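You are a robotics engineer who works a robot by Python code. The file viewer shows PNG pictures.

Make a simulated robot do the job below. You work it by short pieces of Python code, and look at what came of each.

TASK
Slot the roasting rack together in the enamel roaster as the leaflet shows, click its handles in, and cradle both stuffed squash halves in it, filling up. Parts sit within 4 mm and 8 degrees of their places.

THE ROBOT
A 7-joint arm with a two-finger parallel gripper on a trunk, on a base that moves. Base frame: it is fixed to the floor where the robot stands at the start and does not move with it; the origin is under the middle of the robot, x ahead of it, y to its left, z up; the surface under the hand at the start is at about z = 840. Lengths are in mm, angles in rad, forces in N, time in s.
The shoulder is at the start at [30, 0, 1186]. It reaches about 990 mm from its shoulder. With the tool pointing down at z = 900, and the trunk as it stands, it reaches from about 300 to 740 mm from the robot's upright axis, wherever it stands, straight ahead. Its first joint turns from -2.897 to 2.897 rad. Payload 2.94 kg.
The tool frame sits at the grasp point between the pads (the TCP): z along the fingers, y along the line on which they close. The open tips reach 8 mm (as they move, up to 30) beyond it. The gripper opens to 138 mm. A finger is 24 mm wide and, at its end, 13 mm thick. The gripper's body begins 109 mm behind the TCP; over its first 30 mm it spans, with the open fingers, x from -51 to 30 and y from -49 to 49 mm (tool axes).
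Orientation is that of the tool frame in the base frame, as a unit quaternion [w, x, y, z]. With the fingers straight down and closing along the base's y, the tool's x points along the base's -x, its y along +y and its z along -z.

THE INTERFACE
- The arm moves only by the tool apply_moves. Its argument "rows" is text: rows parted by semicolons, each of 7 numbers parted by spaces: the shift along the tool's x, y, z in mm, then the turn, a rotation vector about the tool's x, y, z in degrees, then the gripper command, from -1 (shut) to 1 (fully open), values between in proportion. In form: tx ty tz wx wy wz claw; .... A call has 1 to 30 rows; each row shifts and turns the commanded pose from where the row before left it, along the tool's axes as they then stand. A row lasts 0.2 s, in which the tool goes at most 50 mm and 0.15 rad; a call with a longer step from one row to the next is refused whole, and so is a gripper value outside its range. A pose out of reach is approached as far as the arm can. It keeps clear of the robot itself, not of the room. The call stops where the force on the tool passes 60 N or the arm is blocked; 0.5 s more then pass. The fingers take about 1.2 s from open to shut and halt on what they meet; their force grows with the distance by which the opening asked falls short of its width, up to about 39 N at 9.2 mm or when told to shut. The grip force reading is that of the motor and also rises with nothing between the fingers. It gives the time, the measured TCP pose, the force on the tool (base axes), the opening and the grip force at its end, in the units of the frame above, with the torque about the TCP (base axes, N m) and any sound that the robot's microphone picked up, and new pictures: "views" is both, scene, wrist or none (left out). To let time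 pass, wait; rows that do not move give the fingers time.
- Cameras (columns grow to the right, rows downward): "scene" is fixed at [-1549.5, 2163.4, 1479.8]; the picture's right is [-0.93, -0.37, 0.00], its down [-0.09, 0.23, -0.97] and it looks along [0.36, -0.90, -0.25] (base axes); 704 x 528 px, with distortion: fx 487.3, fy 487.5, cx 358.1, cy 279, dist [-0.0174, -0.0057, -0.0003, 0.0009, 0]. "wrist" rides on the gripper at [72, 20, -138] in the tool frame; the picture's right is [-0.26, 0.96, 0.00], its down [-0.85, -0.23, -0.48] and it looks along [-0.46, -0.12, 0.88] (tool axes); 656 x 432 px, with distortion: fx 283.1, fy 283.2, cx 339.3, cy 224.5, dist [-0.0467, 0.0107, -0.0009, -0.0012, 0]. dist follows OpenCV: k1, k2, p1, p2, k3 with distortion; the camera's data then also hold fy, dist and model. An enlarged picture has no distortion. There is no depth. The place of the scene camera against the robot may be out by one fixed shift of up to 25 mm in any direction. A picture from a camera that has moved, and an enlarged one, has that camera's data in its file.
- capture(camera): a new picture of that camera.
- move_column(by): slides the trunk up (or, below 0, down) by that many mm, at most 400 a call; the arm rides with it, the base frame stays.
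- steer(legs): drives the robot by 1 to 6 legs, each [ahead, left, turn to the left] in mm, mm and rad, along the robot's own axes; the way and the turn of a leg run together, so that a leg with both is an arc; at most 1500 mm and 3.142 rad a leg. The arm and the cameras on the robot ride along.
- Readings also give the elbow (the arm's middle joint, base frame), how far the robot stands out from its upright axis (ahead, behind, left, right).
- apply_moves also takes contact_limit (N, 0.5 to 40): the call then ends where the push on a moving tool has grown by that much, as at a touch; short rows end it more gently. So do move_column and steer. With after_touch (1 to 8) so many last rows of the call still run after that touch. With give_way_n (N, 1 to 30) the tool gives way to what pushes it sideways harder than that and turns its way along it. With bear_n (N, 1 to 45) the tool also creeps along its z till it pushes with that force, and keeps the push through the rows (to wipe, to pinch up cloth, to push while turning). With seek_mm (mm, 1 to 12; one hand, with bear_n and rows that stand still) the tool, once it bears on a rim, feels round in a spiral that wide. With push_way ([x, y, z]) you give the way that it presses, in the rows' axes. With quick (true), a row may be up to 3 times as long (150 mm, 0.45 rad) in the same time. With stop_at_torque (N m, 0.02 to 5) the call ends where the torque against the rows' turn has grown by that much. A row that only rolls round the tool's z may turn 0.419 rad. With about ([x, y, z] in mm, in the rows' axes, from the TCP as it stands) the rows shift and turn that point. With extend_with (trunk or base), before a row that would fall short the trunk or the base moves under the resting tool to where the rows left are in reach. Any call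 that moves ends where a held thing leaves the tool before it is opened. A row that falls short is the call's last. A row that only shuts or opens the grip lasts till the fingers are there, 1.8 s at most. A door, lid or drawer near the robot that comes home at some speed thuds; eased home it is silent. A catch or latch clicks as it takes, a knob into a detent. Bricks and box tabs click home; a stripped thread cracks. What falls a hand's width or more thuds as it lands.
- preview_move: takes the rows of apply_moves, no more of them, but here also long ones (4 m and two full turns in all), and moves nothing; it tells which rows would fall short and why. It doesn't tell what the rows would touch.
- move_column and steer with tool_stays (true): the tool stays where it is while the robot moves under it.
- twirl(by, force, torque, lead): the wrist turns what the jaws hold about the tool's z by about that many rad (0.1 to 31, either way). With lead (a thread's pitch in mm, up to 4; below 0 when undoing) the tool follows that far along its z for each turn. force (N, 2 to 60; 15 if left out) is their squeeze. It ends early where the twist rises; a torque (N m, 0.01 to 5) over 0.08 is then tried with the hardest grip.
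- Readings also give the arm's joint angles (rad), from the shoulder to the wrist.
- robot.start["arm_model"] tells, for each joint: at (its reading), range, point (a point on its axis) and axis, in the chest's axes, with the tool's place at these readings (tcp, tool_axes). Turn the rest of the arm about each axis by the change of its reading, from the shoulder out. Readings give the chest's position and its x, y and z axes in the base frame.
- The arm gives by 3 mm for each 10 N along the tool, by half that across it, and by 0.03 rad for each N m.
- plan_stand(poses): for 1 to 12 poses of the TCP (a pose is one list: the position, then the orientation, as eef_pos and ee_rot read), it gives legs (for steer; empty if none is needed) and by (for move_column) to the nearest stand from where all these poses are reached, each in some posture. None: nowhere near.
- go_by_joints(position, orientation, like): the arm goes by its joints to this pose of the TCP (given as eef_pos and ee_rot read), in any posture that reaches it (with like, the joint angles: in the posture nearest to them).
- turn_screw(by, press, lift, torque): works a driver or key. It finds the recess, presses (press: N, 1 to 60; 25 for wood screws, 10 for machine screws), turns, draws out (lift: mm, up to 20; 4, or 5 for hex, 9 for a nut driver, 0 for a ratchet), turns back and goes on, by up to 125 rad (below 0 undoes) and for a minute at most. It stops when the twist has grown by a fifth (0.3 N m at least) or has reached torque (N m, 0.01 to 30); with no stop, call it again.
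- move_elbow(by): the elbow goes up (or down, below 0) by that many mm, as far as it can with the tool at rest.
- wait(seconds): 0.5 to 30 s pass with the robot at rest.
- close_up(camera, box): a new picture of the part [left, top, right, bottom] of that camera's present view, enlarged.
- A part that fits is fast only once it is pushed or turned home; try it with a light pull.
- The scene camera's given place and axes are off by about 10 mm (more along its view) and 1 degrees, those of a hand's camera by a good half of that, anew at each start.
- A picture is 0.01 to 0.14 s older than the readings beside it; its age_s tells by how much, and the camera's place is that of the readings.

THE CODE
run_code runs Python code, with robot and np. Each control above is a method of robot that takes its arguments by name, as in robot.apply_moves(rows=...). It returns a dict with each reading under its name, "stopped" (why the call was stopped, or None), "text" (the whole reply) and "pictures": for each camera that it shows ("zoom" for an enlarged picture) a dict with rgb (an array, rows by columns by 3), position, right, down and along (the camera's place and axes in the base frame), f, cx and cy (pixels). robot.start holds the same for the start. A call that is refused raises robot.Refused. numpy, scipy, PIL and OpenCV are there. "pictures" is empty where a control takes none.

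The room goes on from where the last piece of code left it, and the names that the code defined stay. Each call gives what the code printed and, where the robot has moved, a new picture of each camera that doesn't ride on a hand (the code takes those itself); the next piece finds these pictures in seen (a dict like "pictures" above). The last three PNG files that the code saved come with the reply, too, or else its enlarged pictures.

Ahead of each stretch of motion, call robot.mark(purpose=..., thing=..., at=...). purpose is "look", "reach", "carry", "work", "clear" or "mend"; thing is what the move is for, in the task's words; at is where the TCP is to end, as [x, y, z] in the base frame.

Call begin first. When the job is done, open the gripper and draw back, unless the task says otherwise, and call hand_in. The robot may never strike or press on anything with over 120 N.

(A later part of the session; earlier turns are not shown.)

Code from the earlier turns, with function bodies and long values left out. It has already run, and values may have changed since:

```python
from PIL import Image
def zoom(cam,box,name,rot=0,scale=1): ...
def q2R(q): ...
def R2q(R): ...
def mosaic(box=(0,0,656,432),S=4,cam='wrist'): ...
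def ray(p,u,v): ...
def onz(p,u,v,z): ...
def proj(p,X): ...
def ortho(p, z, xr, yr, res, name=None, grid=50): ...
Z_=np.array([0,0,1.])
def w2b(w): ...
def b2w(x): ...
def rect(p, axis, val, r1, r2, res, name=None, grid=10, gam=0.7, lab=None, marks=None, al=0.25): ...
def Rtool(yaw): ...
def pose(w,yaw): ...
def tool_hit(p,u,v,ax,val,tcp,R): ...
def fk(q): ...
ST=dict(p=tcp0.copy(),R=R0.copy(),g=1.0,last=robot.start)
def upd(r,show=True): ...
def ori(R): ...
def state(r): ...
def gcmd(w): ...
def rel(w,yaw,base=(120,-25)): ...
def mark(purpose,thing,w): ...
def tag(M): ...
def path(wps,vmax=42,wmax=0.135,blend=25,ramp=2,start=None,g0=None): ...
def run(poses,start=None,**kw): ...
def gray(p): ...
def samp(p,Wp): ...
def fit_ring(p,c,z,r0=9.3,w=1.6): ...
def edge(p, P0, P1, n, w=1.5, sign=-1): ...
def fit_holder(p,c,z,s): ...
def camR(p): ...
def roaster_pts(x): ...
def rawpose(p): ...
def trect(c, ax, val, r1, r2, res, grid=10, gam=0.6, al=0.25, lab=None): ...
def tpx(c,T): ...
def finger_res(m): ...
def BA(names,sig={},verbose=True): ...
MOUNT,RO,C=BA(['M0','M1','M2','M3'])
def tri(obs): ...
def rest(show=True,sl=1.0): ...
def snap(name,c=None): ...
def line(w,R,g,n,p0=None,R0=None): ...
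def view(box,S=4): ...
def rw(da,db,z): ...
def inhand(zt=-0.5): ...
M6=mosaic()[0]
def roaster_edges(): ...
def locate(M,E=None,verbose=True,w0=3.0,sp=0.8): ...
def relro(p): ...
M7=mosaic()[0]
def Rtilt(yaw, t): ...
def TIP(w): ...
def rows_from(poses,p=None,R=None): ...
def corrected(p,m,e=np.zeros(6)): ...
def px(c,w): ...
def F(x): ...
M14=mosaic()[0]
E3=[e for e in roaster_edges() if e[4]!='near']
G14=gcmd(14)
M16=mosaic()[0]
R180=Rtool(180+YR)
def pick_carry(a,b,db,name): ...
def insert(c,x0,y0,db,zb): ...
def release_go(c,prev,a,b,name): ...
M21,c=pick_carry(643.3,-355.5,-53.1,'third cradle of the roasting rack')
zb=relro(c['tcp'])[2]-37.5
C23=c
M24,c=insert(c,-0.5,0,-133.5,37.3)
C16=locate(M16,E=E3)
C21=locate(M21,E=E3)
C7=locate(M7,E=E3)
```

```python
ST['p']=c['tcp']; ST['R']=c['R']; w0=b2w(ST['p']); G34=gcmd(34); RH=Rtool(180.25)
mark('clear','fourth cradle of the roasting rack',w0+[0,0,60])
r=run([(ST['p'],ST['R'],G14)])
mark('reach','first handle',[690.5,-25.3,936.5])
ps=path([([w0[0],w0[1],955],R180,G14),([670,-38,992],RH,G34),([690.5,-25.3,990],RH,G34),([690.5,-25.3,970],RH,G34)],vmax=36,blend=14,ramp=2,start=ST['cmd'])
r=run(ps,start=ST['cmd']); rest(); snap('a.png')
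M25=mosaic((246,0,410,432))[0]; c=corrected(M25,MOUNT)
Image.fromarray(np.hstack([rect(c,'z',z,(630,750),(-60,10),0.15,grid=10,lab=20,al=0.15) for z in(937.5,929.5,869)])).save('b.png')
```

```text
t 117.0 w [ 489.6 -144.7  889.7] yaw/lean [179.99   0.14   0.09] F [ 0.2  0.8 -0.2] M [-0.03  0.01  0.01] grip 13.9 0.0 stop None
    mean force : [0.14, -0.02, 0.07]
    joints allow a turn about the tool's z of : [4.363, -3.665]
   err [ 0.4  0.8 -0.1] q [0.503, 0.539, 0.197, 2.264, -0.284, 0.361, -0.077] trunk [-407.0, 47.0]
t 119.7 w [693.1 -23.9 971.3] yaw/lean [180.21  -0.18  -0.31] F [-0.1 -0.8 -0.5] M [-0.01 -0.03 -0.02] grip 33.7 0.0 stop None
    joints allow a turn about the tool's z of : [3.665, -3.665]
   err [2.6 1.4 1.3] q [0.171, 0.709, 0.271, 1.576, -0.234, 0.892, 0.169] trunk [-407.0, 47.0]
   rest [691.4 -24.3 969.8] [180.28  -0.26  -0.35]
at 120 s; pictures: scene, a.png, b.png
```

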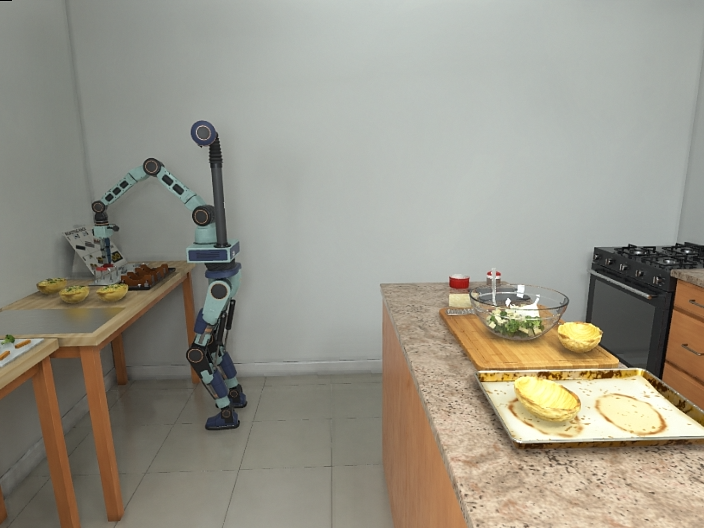

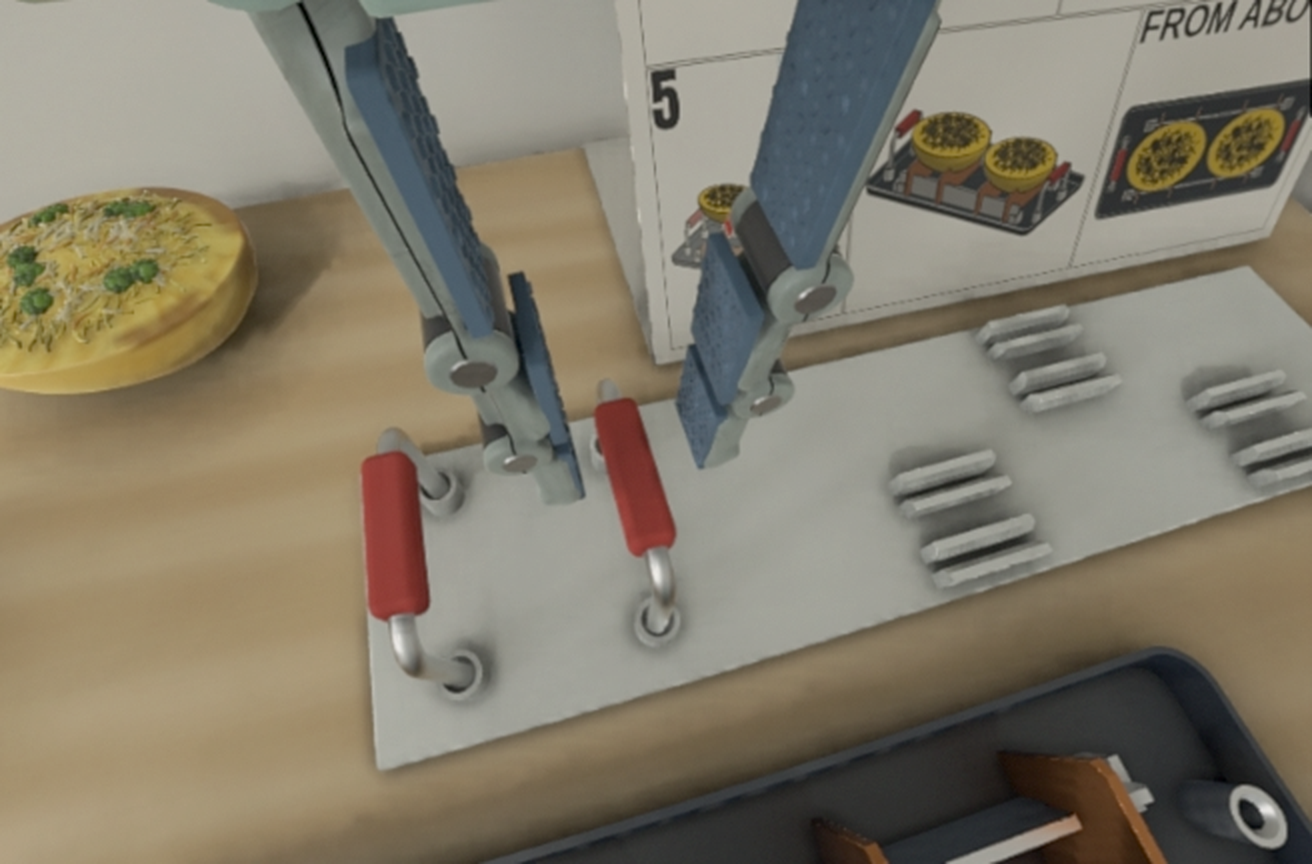

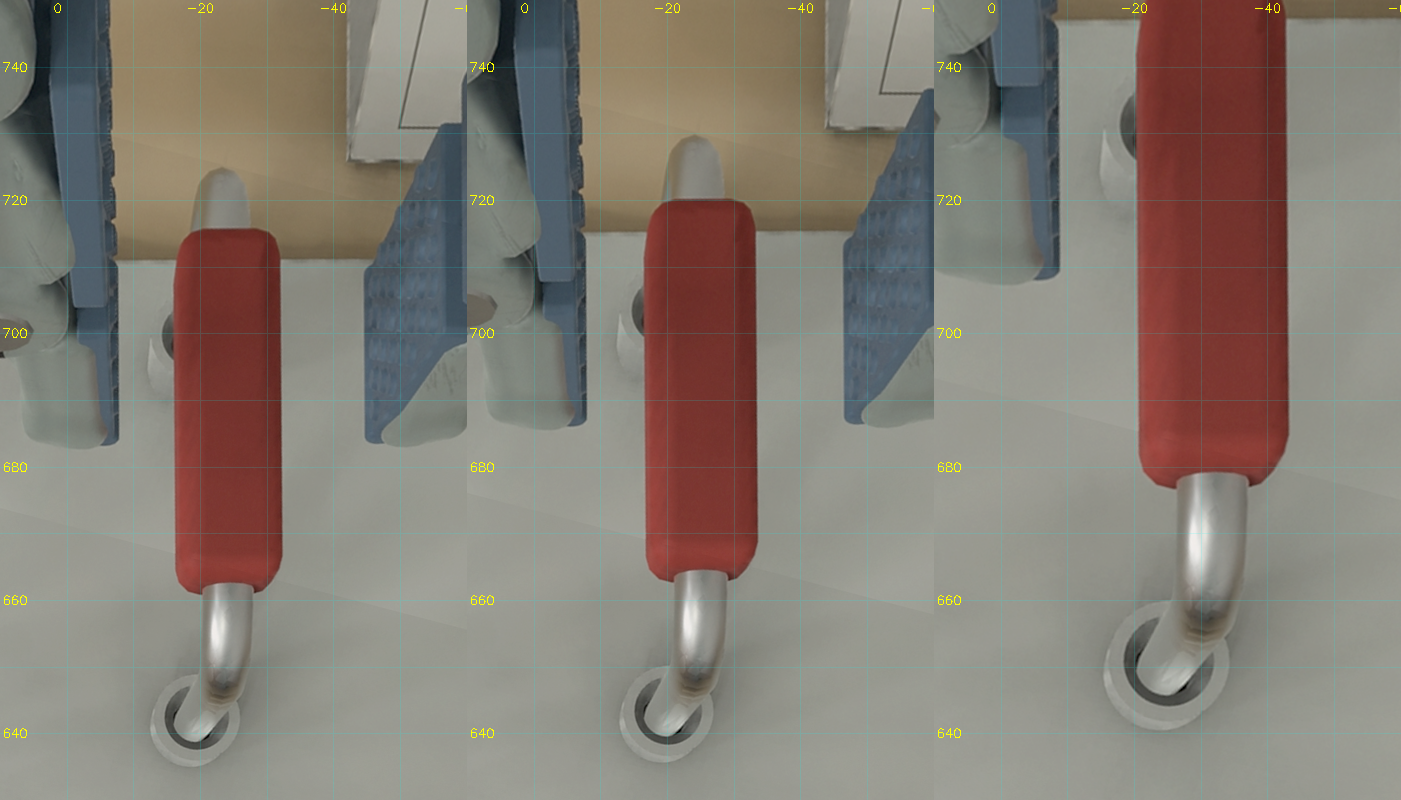

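```python
def pick_handle(a,b,db,name):
    r=run(path([([a,b,936.5],RH,G34)],vmax=16,ramp=1)+[(w2b([a,b,936.5]),RH,G34)]+[(w2b([a,b,936.5]),RH,-1)]*2); rest()
    assert 13<r['grip_width']<18
    cA=view((246,60,410,400))
    w0=b2w(ST['p']); mark('carry',name,rw(0,db,932.5))
    ps=path([([w0[0],w0[1],1010],RH,-1),(rw(0,db,1008),R180,-1),(rw(0,db,964),R180,-1)],vmax=28,blend=18,ramp=3)
    r=run(ps); rest(); snap('a.png')
    M=mosaic()[0]; c=locate(M,E=E3)
    Image.fromarray(np.vstack([trect(k,2,z,(-18,18),(-70,70),0.11,grid=10,al=0.15) for k,z in((cA,7),(c,7),(c,81),(cA,67))])).save('b.png')
    zoom('scene',[110,235,180,288],'c.png',scale=1.6)
    return M,c,cA
M26,c,cA=pick_handle(690.5,-24.7,-202,'first handle')
```

```text
t 121.6 w [689.8 -25.6 936.8] yaw/lean [180.1    0.47   0.02] F [ 0.3 -1.2  0.1] M [-0.02  0.01 -0.01] grip 16.1 39.3 stop None
    mean force : [0.07, -0.43, -0.04]
    joints allow a turn about the tool's z of : [3.665, -3.665]
   err [-0.7 -0.9  0.3] q [0.171, 0.754, 0.258, 1.606, -0.243, 0.806, 0.171] trunk [-407.0, 47.0]
   rest [689.4 -27.1 936.3] [180.14   0.31   0.06]
t 125.5 w [ 491.1 -213.2  962.2] yaw/lean [179.74  -0.34   0.07] F [-0.  -0.3 -0.6] M [-0.01 -0.03 -0.01] grip 16.1 38.7 stop None
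    joints allow a turn about the tool's z of : [4.538, -3.491]
   err [ 1.4  0.4 -1.8] q [0.689, 0.401, 0.232, 2.155, -0.157, 0.607, -0.356] trunk [-407.0, 47.0]
   rest [ 490.6 -213.3  963.5] [179.8   -0.3    0.28]
   loc n {'far': 5, 'end': 3, 'Hend': 2, 'Hside': 6, 'S': 6} of 22 med 0.03 corr [-0.6   0.32 -1.05] [-0.04  0.    0.06] -> tcp [ 489.97 -212.99  962.47] [179.86  -0.31   0.24]
at 125 s; pictures: scene, a.png, b.png, c.png
```

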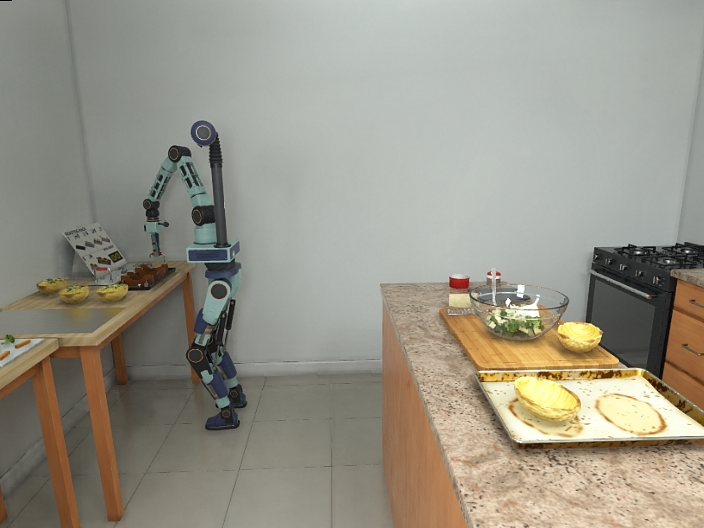

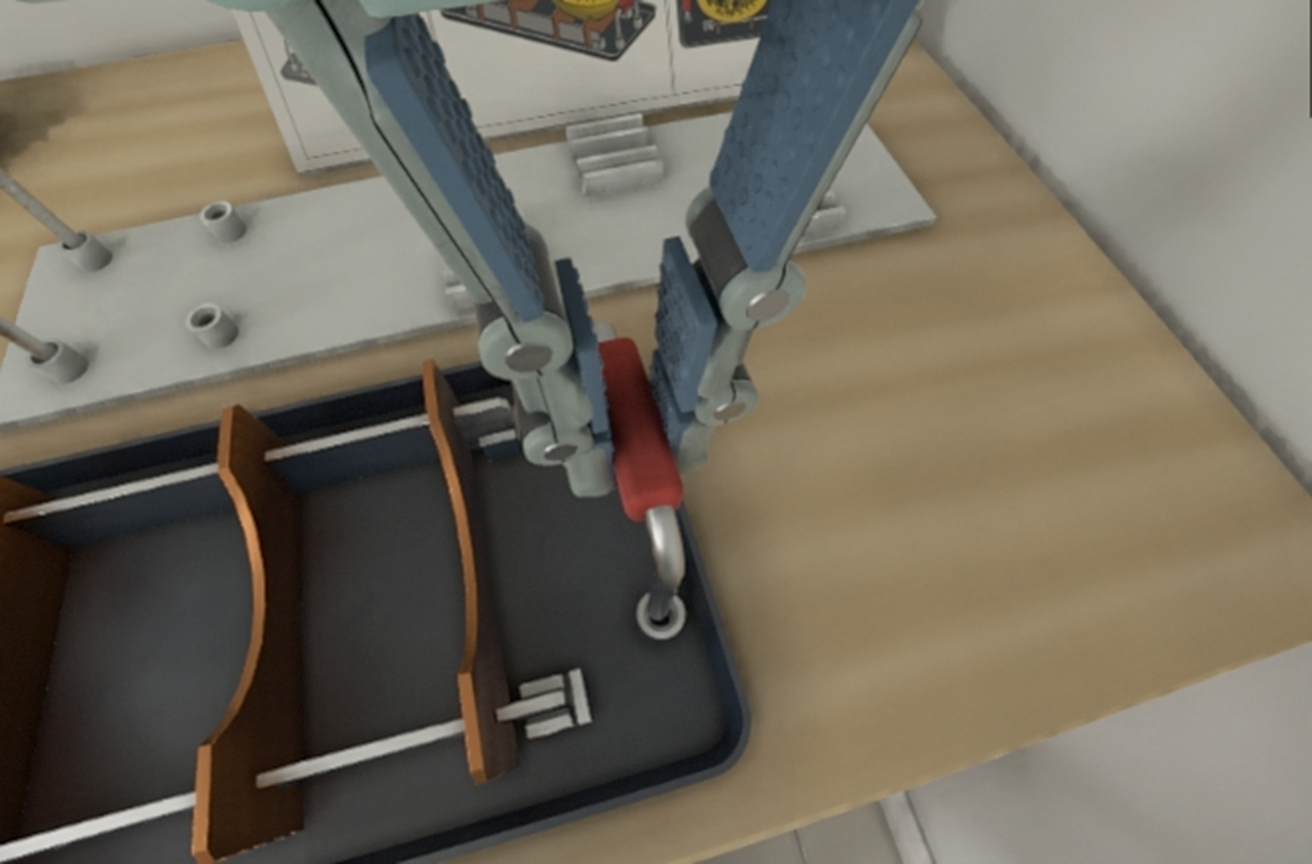

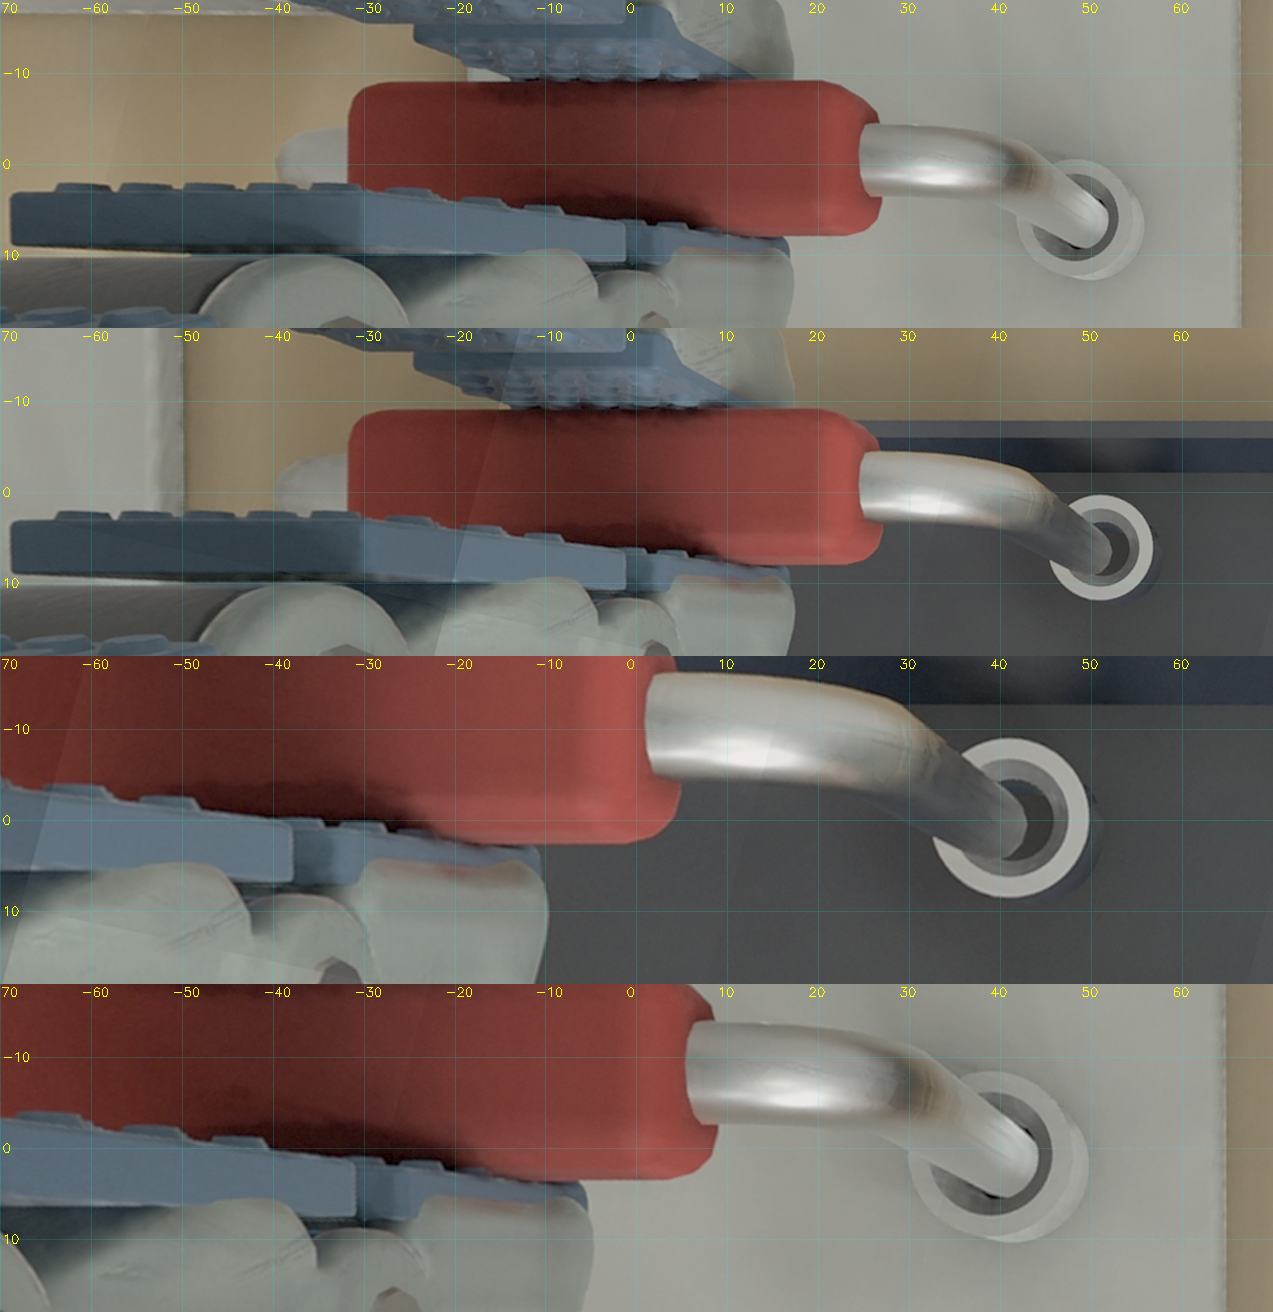

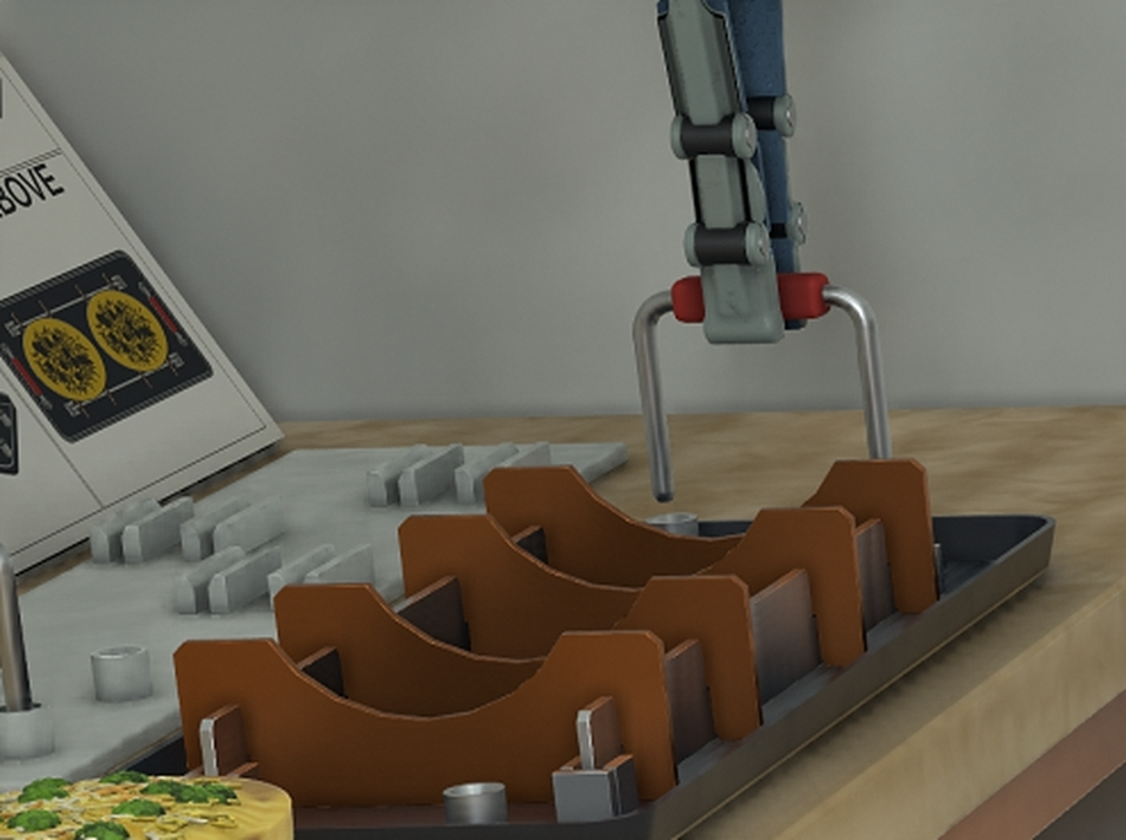

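```python
def press_handle(c,x0,y0,db,name):
    ST['p']=c['tcp']; ST['R']=c['R']; mark('work',name,rw(0,db,932.5))
    ps=line(rw(x0,db-y0,956),R180,-1,2); ps+=line(rw(x0,db-y0,921),R180,-1,8,p0=ps[-1][0],R0=R180)
    r=run(ps,contact_limit=30); rest(); print(r['text'][-420:])
    M=mosaic()[0]; c=locate(M,E=E3)
    snap('a.png'); zoom('scene',[110,240,180,293],'c.png',scale=1.6)
    Image.fromarray(np.vstack([trect(k,2,z,(-18,18),(-70,70),0.11,grid=10,al=0.15) for k,z in((cA,7),(c,7))])).save('b.png')
    return M,c,r
M27,c,r=press_handle(c,-0.7,0,-202,'first handle')
```

```text
t 128.3 w [ 489.9 -212.5  934.2] yaw/lean [179.74   0.17  -0.27] F [-2.9 -0.3  3.2] M [ 0.01 -0.    0.  ] grip 16.1 38.6 stop stopped in row 10: the force on the tool changed by as much as was asked; the commanded pose now lies on the row's line, as far along as the tool got
    joints allow a turn about the tool's z of : [4.538, -3.491]
    heard : snap
    stopped in row 10 : the force on the tool changed by as much as was asked; the commanded pose now lies on the row's line, as far along as the tool got
   err [ 0.9  1.2 13.2] q [0.663, 0.461, 0.201, 2.18, -0.187, 0.51, -0.33] trunk [-407.0, 47.0]
   rest [ 487.9 -214.   934.4] [179.67   0.34  -0.37]

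trunk travel left (down, up): [-407.0, 47.0]
robot x, y, heading: [116.5, 26.4, 0.414]
stands out: [425.0, 283.0, 283.0, 283.0]
chest position: [115.3, 25.6, 1187.2]
chest axes: [[0.9151, 0.4033, 0.0004], [-0.4033, 0.9151, -0.0001], [-0.0004, -0.0001, 1.0]]
heard: snap
stopped in row 10: the force on the tool changed by as much as was asked; the commanded pose now lies on the row's line, as far along as the tool got
   loc n {'far': 4, 'end': 4, 'Hend': 2, 'Hside': 6, 'S': 6} of 23 med 0.03 corr [ 0.39  0.67 -0.56] [ 0.02 -0.02  0.03] -> tcp [ 488.33 -213.31  933.8 ] [179.7    0.35  -0.34]
at 128 s; pictures: scene, a.png, c.png, b.png
```

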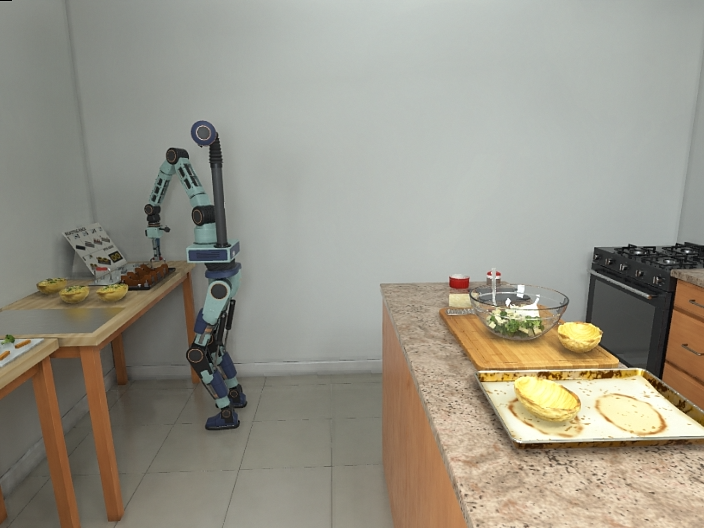

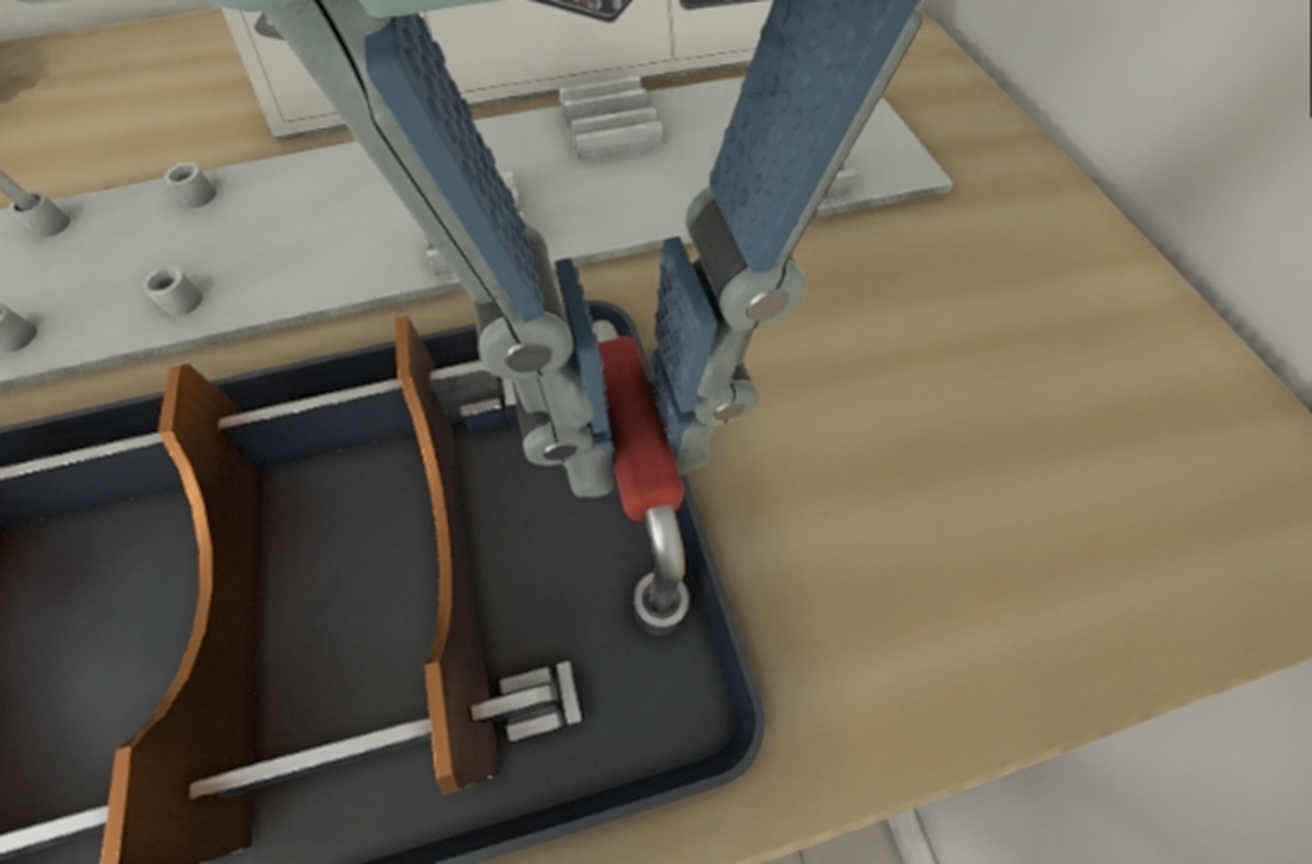

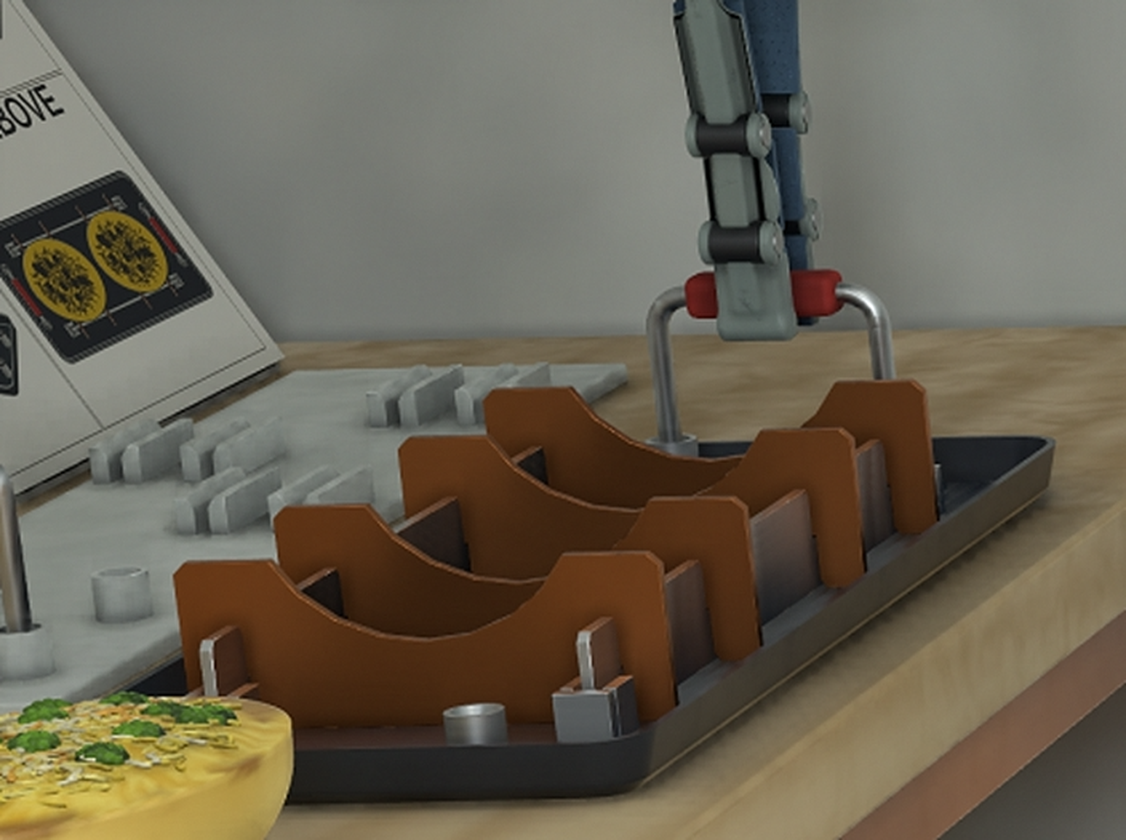

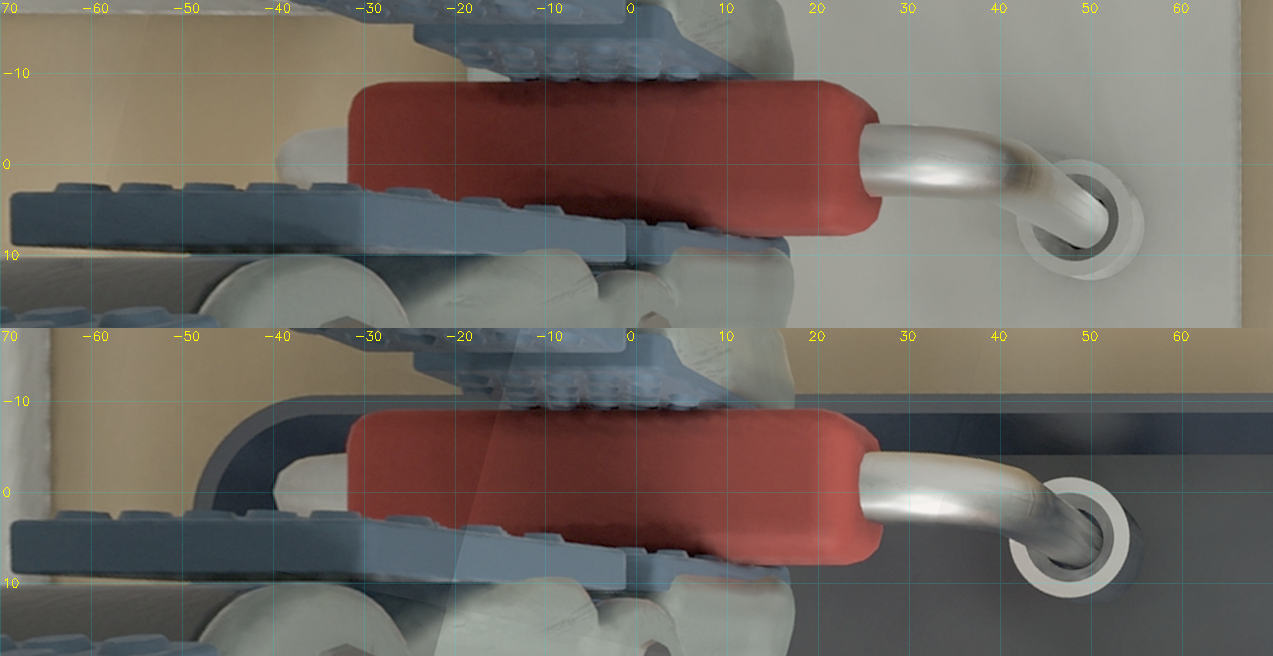

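```python
def pull(c,d=2.4):
    ST['p']=c['tcp']; ST['R']=c['R']; p0=ST['p']; Rk=ST['R']
    r=run([(p0+Z_*d/2,Rk,-1)]+[(p0+Z_*d,Rk,-1)]*4); rest()
    M=mosaic()[0]; return locate(M,E=E3),r
c,r=pull(c)
```

```text
t 129.3 w [ 489.9 -212.4  934.2] yaw/lean [179.74   0.17  -0.27] F [-2.8 -1.9 -2.5] M [ 0.   -0.07  0.01] grip 16.1 38.4 stop None
    mean force : [-1.34, -2.97, -2.45]
    joints allow a turn about the tool's z of : [4.538, -3.491]
   err [ 1.6  0.9 -2. ] q [0.663, 0.459, 0.201, 2.182, -0.187, 0.508, -0.328] trunk [-407.0, 47.0]
   rest [ 488.  -213.9  934.4] [179.67   0.34  -0.39]
   loc n {'far': 4, 'end': 4, 'Hend': 2, 'Hside': 6, 'S': 6} of 23 med 0.03 corr [ 0.35  0.66 -0.55] [ 0.03 -0.02  0.04] -> tcp [ 488.33 -213.27  933.82] [179.7    0.35  -0.36]
at 129 s; pictures: scene, 963_zoom.png, 964_zoom.png, 965_zoom.png
```

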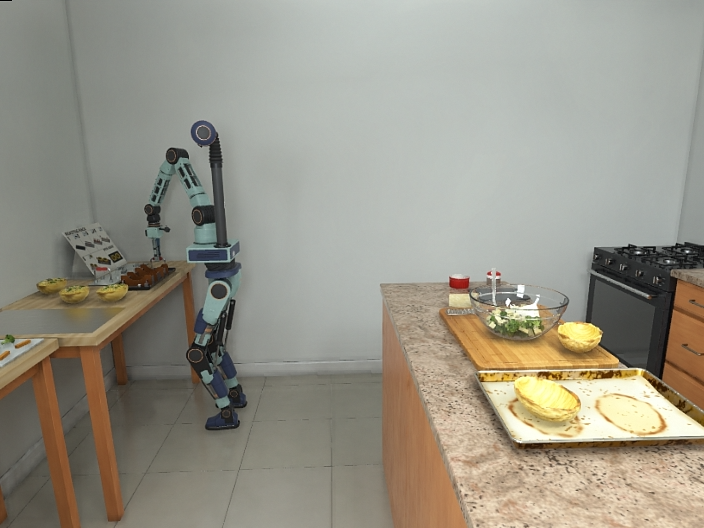

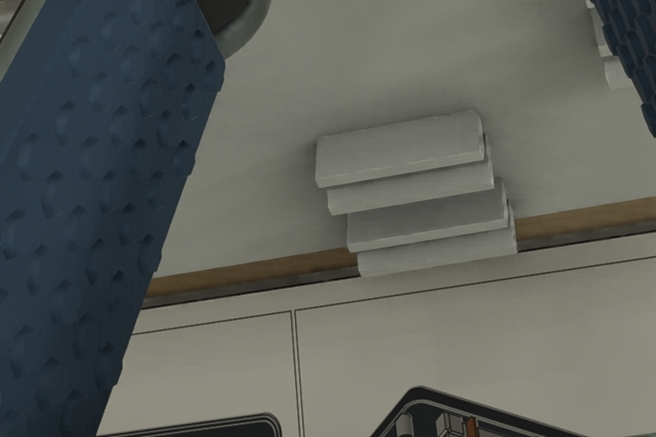

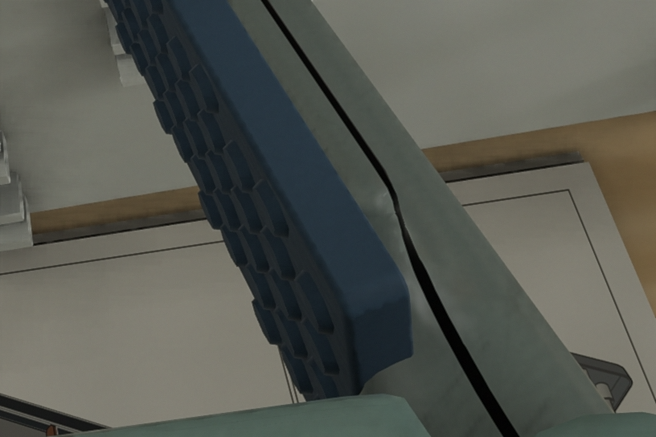

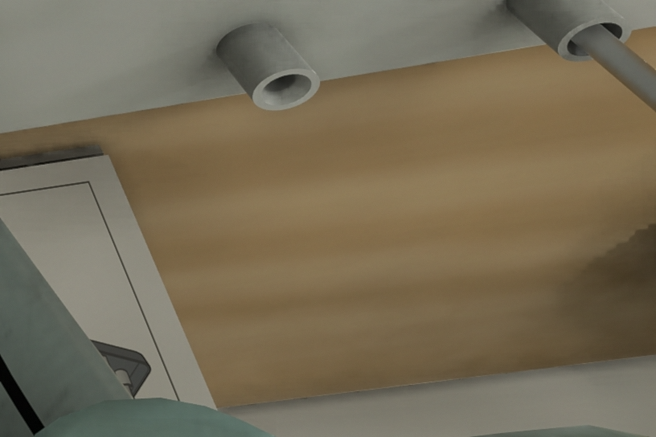

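```python
ST['p']=c['tcp']+Z_*0.8; ST['R']=c['R']; w0=b2w(ST['p'])
mark('clear','first handle',w0+[0,0,50])
r=run([(ST['p'],ST['R'],G34)])
mark('reach','second handle',[690.2,55,936.5])
ps=path([([w0[0],w0[1],988],R180,G34),([690.2,55,992],RH,G34),([690.2,55,970],RH,G34)],vmax=38,blend=14,ramp=2,start=ST['cmd'])
r=run(ps,start=ST['cmd']); rest(); snap('a.png')
M28=mosaic((246,0,656,432))[0]; c=corrected(M28,MOUNT)
Image.fromarray(np.hstack([rect(c,'z',z,(630,750),(20,90),0.15,grid=10,lab=20,al=0.15) for z in(929.5,869)])).save('b.png')
```

```text
t 130.1 w [ 490.2 -213.1  934.7] yaw/lean [179.74   0.4   -0.32] F [0.2 0.1 0. ] M [ 0.01 -0.    0.  ] grip 33.5 0.0 stop None
    mean force : [-0.51, -0.75, -0.62]
    joints allow a turn about the tool's z of : [4.538, -3.491]
   err [1.9 0.2 0.1] q [0.663, 0.459, 0.201, 2.176, -0.185, 0.513, -0.328] trunk [-407.0, 47.0]
t 133.2 w [690.   55.2 971. ] yaw/lean [180.1   -0.13   0.5 ] F [-0.3 -0.2  0. ] M [-0.01  0.    0.05] grip 33.5 0.0 stop None
    joints allow a turn about the tool's z of : [3.491, -3.84]
   err [-0.2  0.2  1. ] q [0.024, 0.716, 0.26, 1.56, -0.209, 0.895, 0.293] trunk [-407.0, 47.0]
   rest [688.6  56.2 971.2] [180.09  -0.23   0.32]
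at 133 s; pictures: scene, a.png, b.png
```

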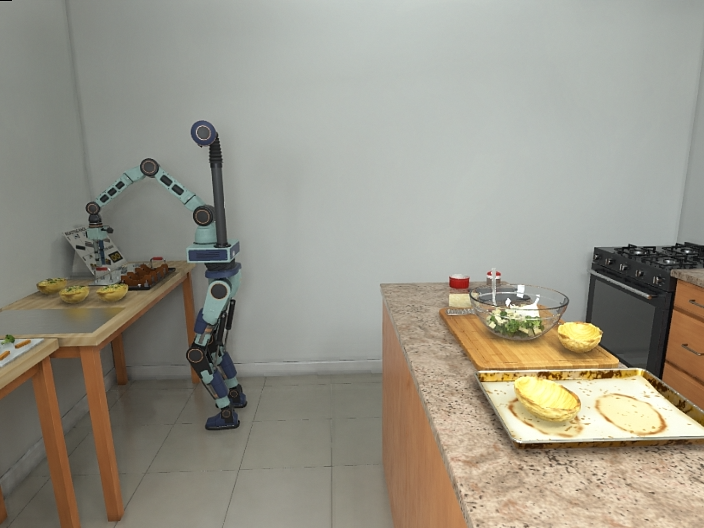

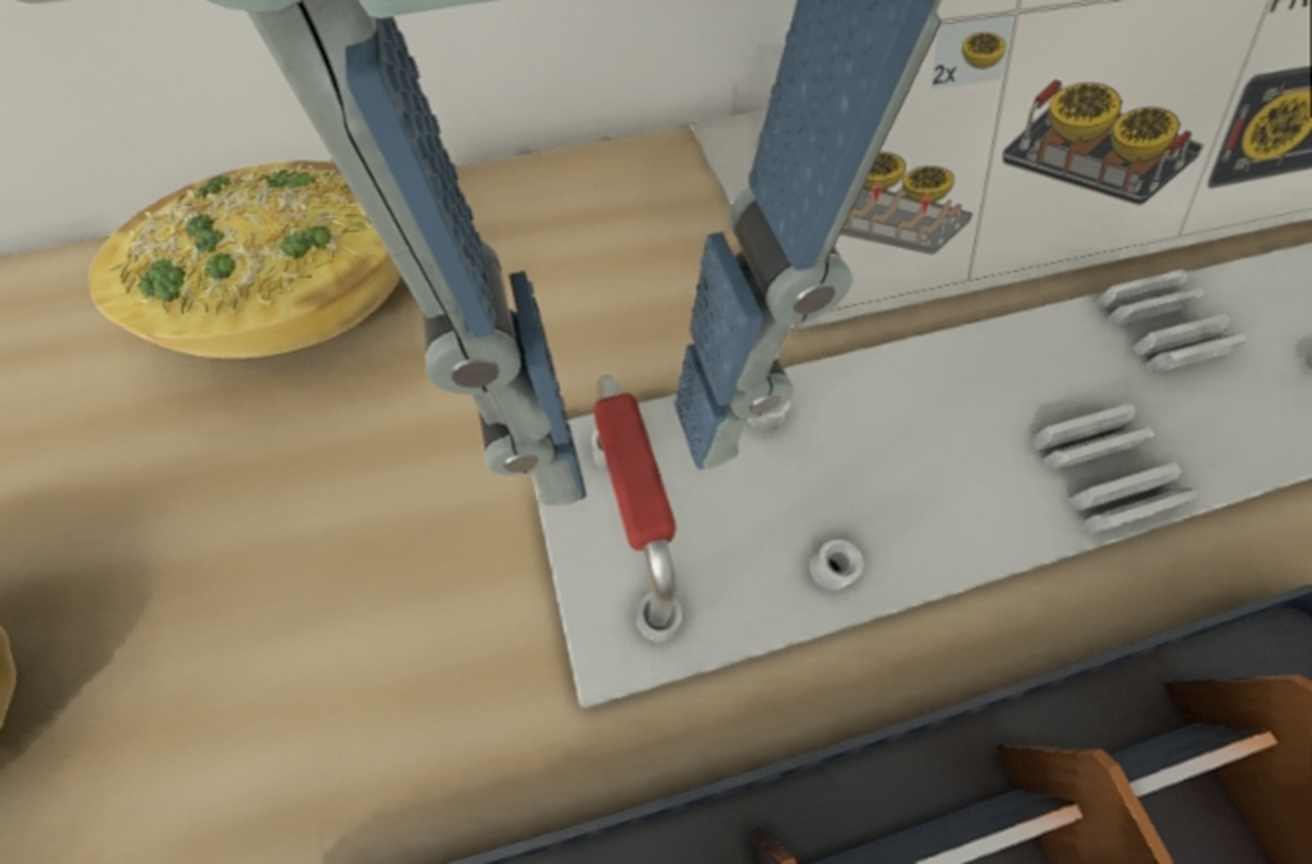

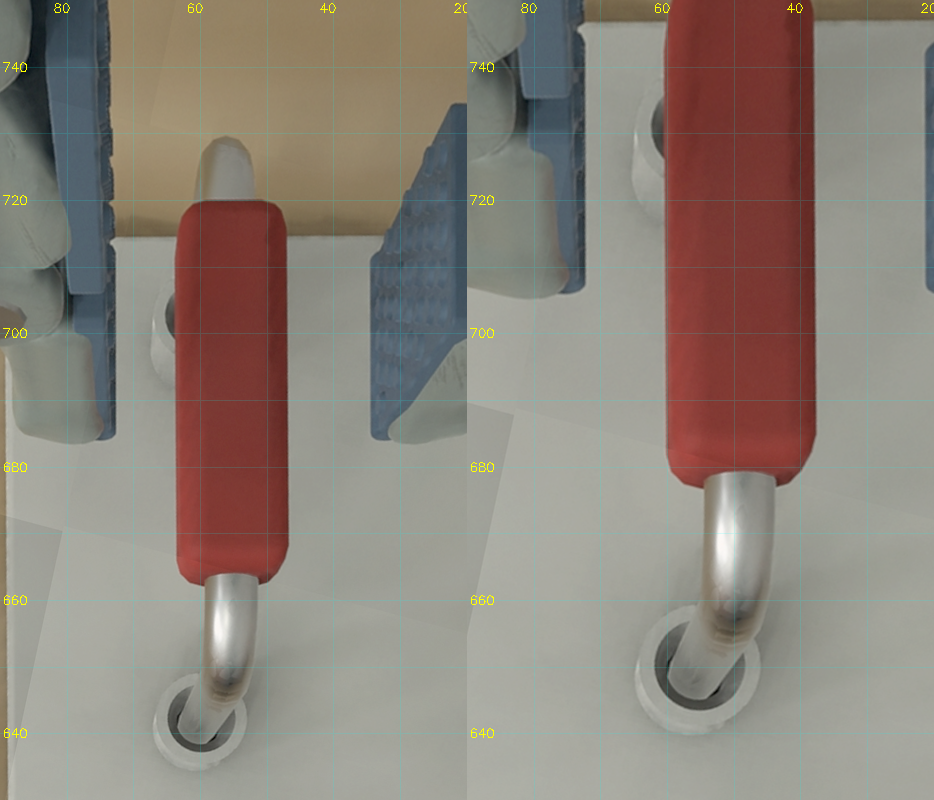

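```python
M29,c,cA=pick_handle(690.1,55.6,202,'second handle'); C29=c
```

```text
t 135.3 w [694.2  53.7 934.7] yaw/lean [180.57   0.34  -0.07] F [ 0.1 -0.   0.4] M [ 0.   -0.02  0.01] grip 15.4 38.4 stop None
    mean force : [-0.04, 0.01, -0.07]
    joints allow a turn about the tool's z of : [3.491, -3.84]
   err [ 4.1 -1.9 -1.8] q [0.026, 0.78, 0.269, 1.567, -0.262, 0.824, 0.323] trunk [-407.0, 47.0]
   rest [692.3  54.3 935. ] [180.59   0.27  -0.12]
t 138.8 w [492.4 190.4 964.9] yaw/lean [179.51  -0.41  -0.26] F [-0.7 -0.2 -1.5] M [ 0.    0.01 -0.01] grip 15.4 39.1 stop None
    joints allow a turn about the tool's z of : [3.316, -4.538]
   err [1.2 0.1 0.9] q [-0.291, 0.436, 0.326, 2.101, -0.225, 0.642, 0.764] trunk [-407.0, 47.0]
   rest [490.5 190.6 964.2] [179.56  -0.27  -0.19]
   loc n {'far': 5, 'end': 5, 'Hend': 2, 'Hside': 4, 'S': 12} of 28 med 0.06 corr [0.64 0.08 0.82] [-0.02 -0.07  0.05] -> tcp [491.12 190.7  965.05] [179.61  -0.21  -0.22]
at 139 s; pictures: scene, a.png, b.png, c.png
```

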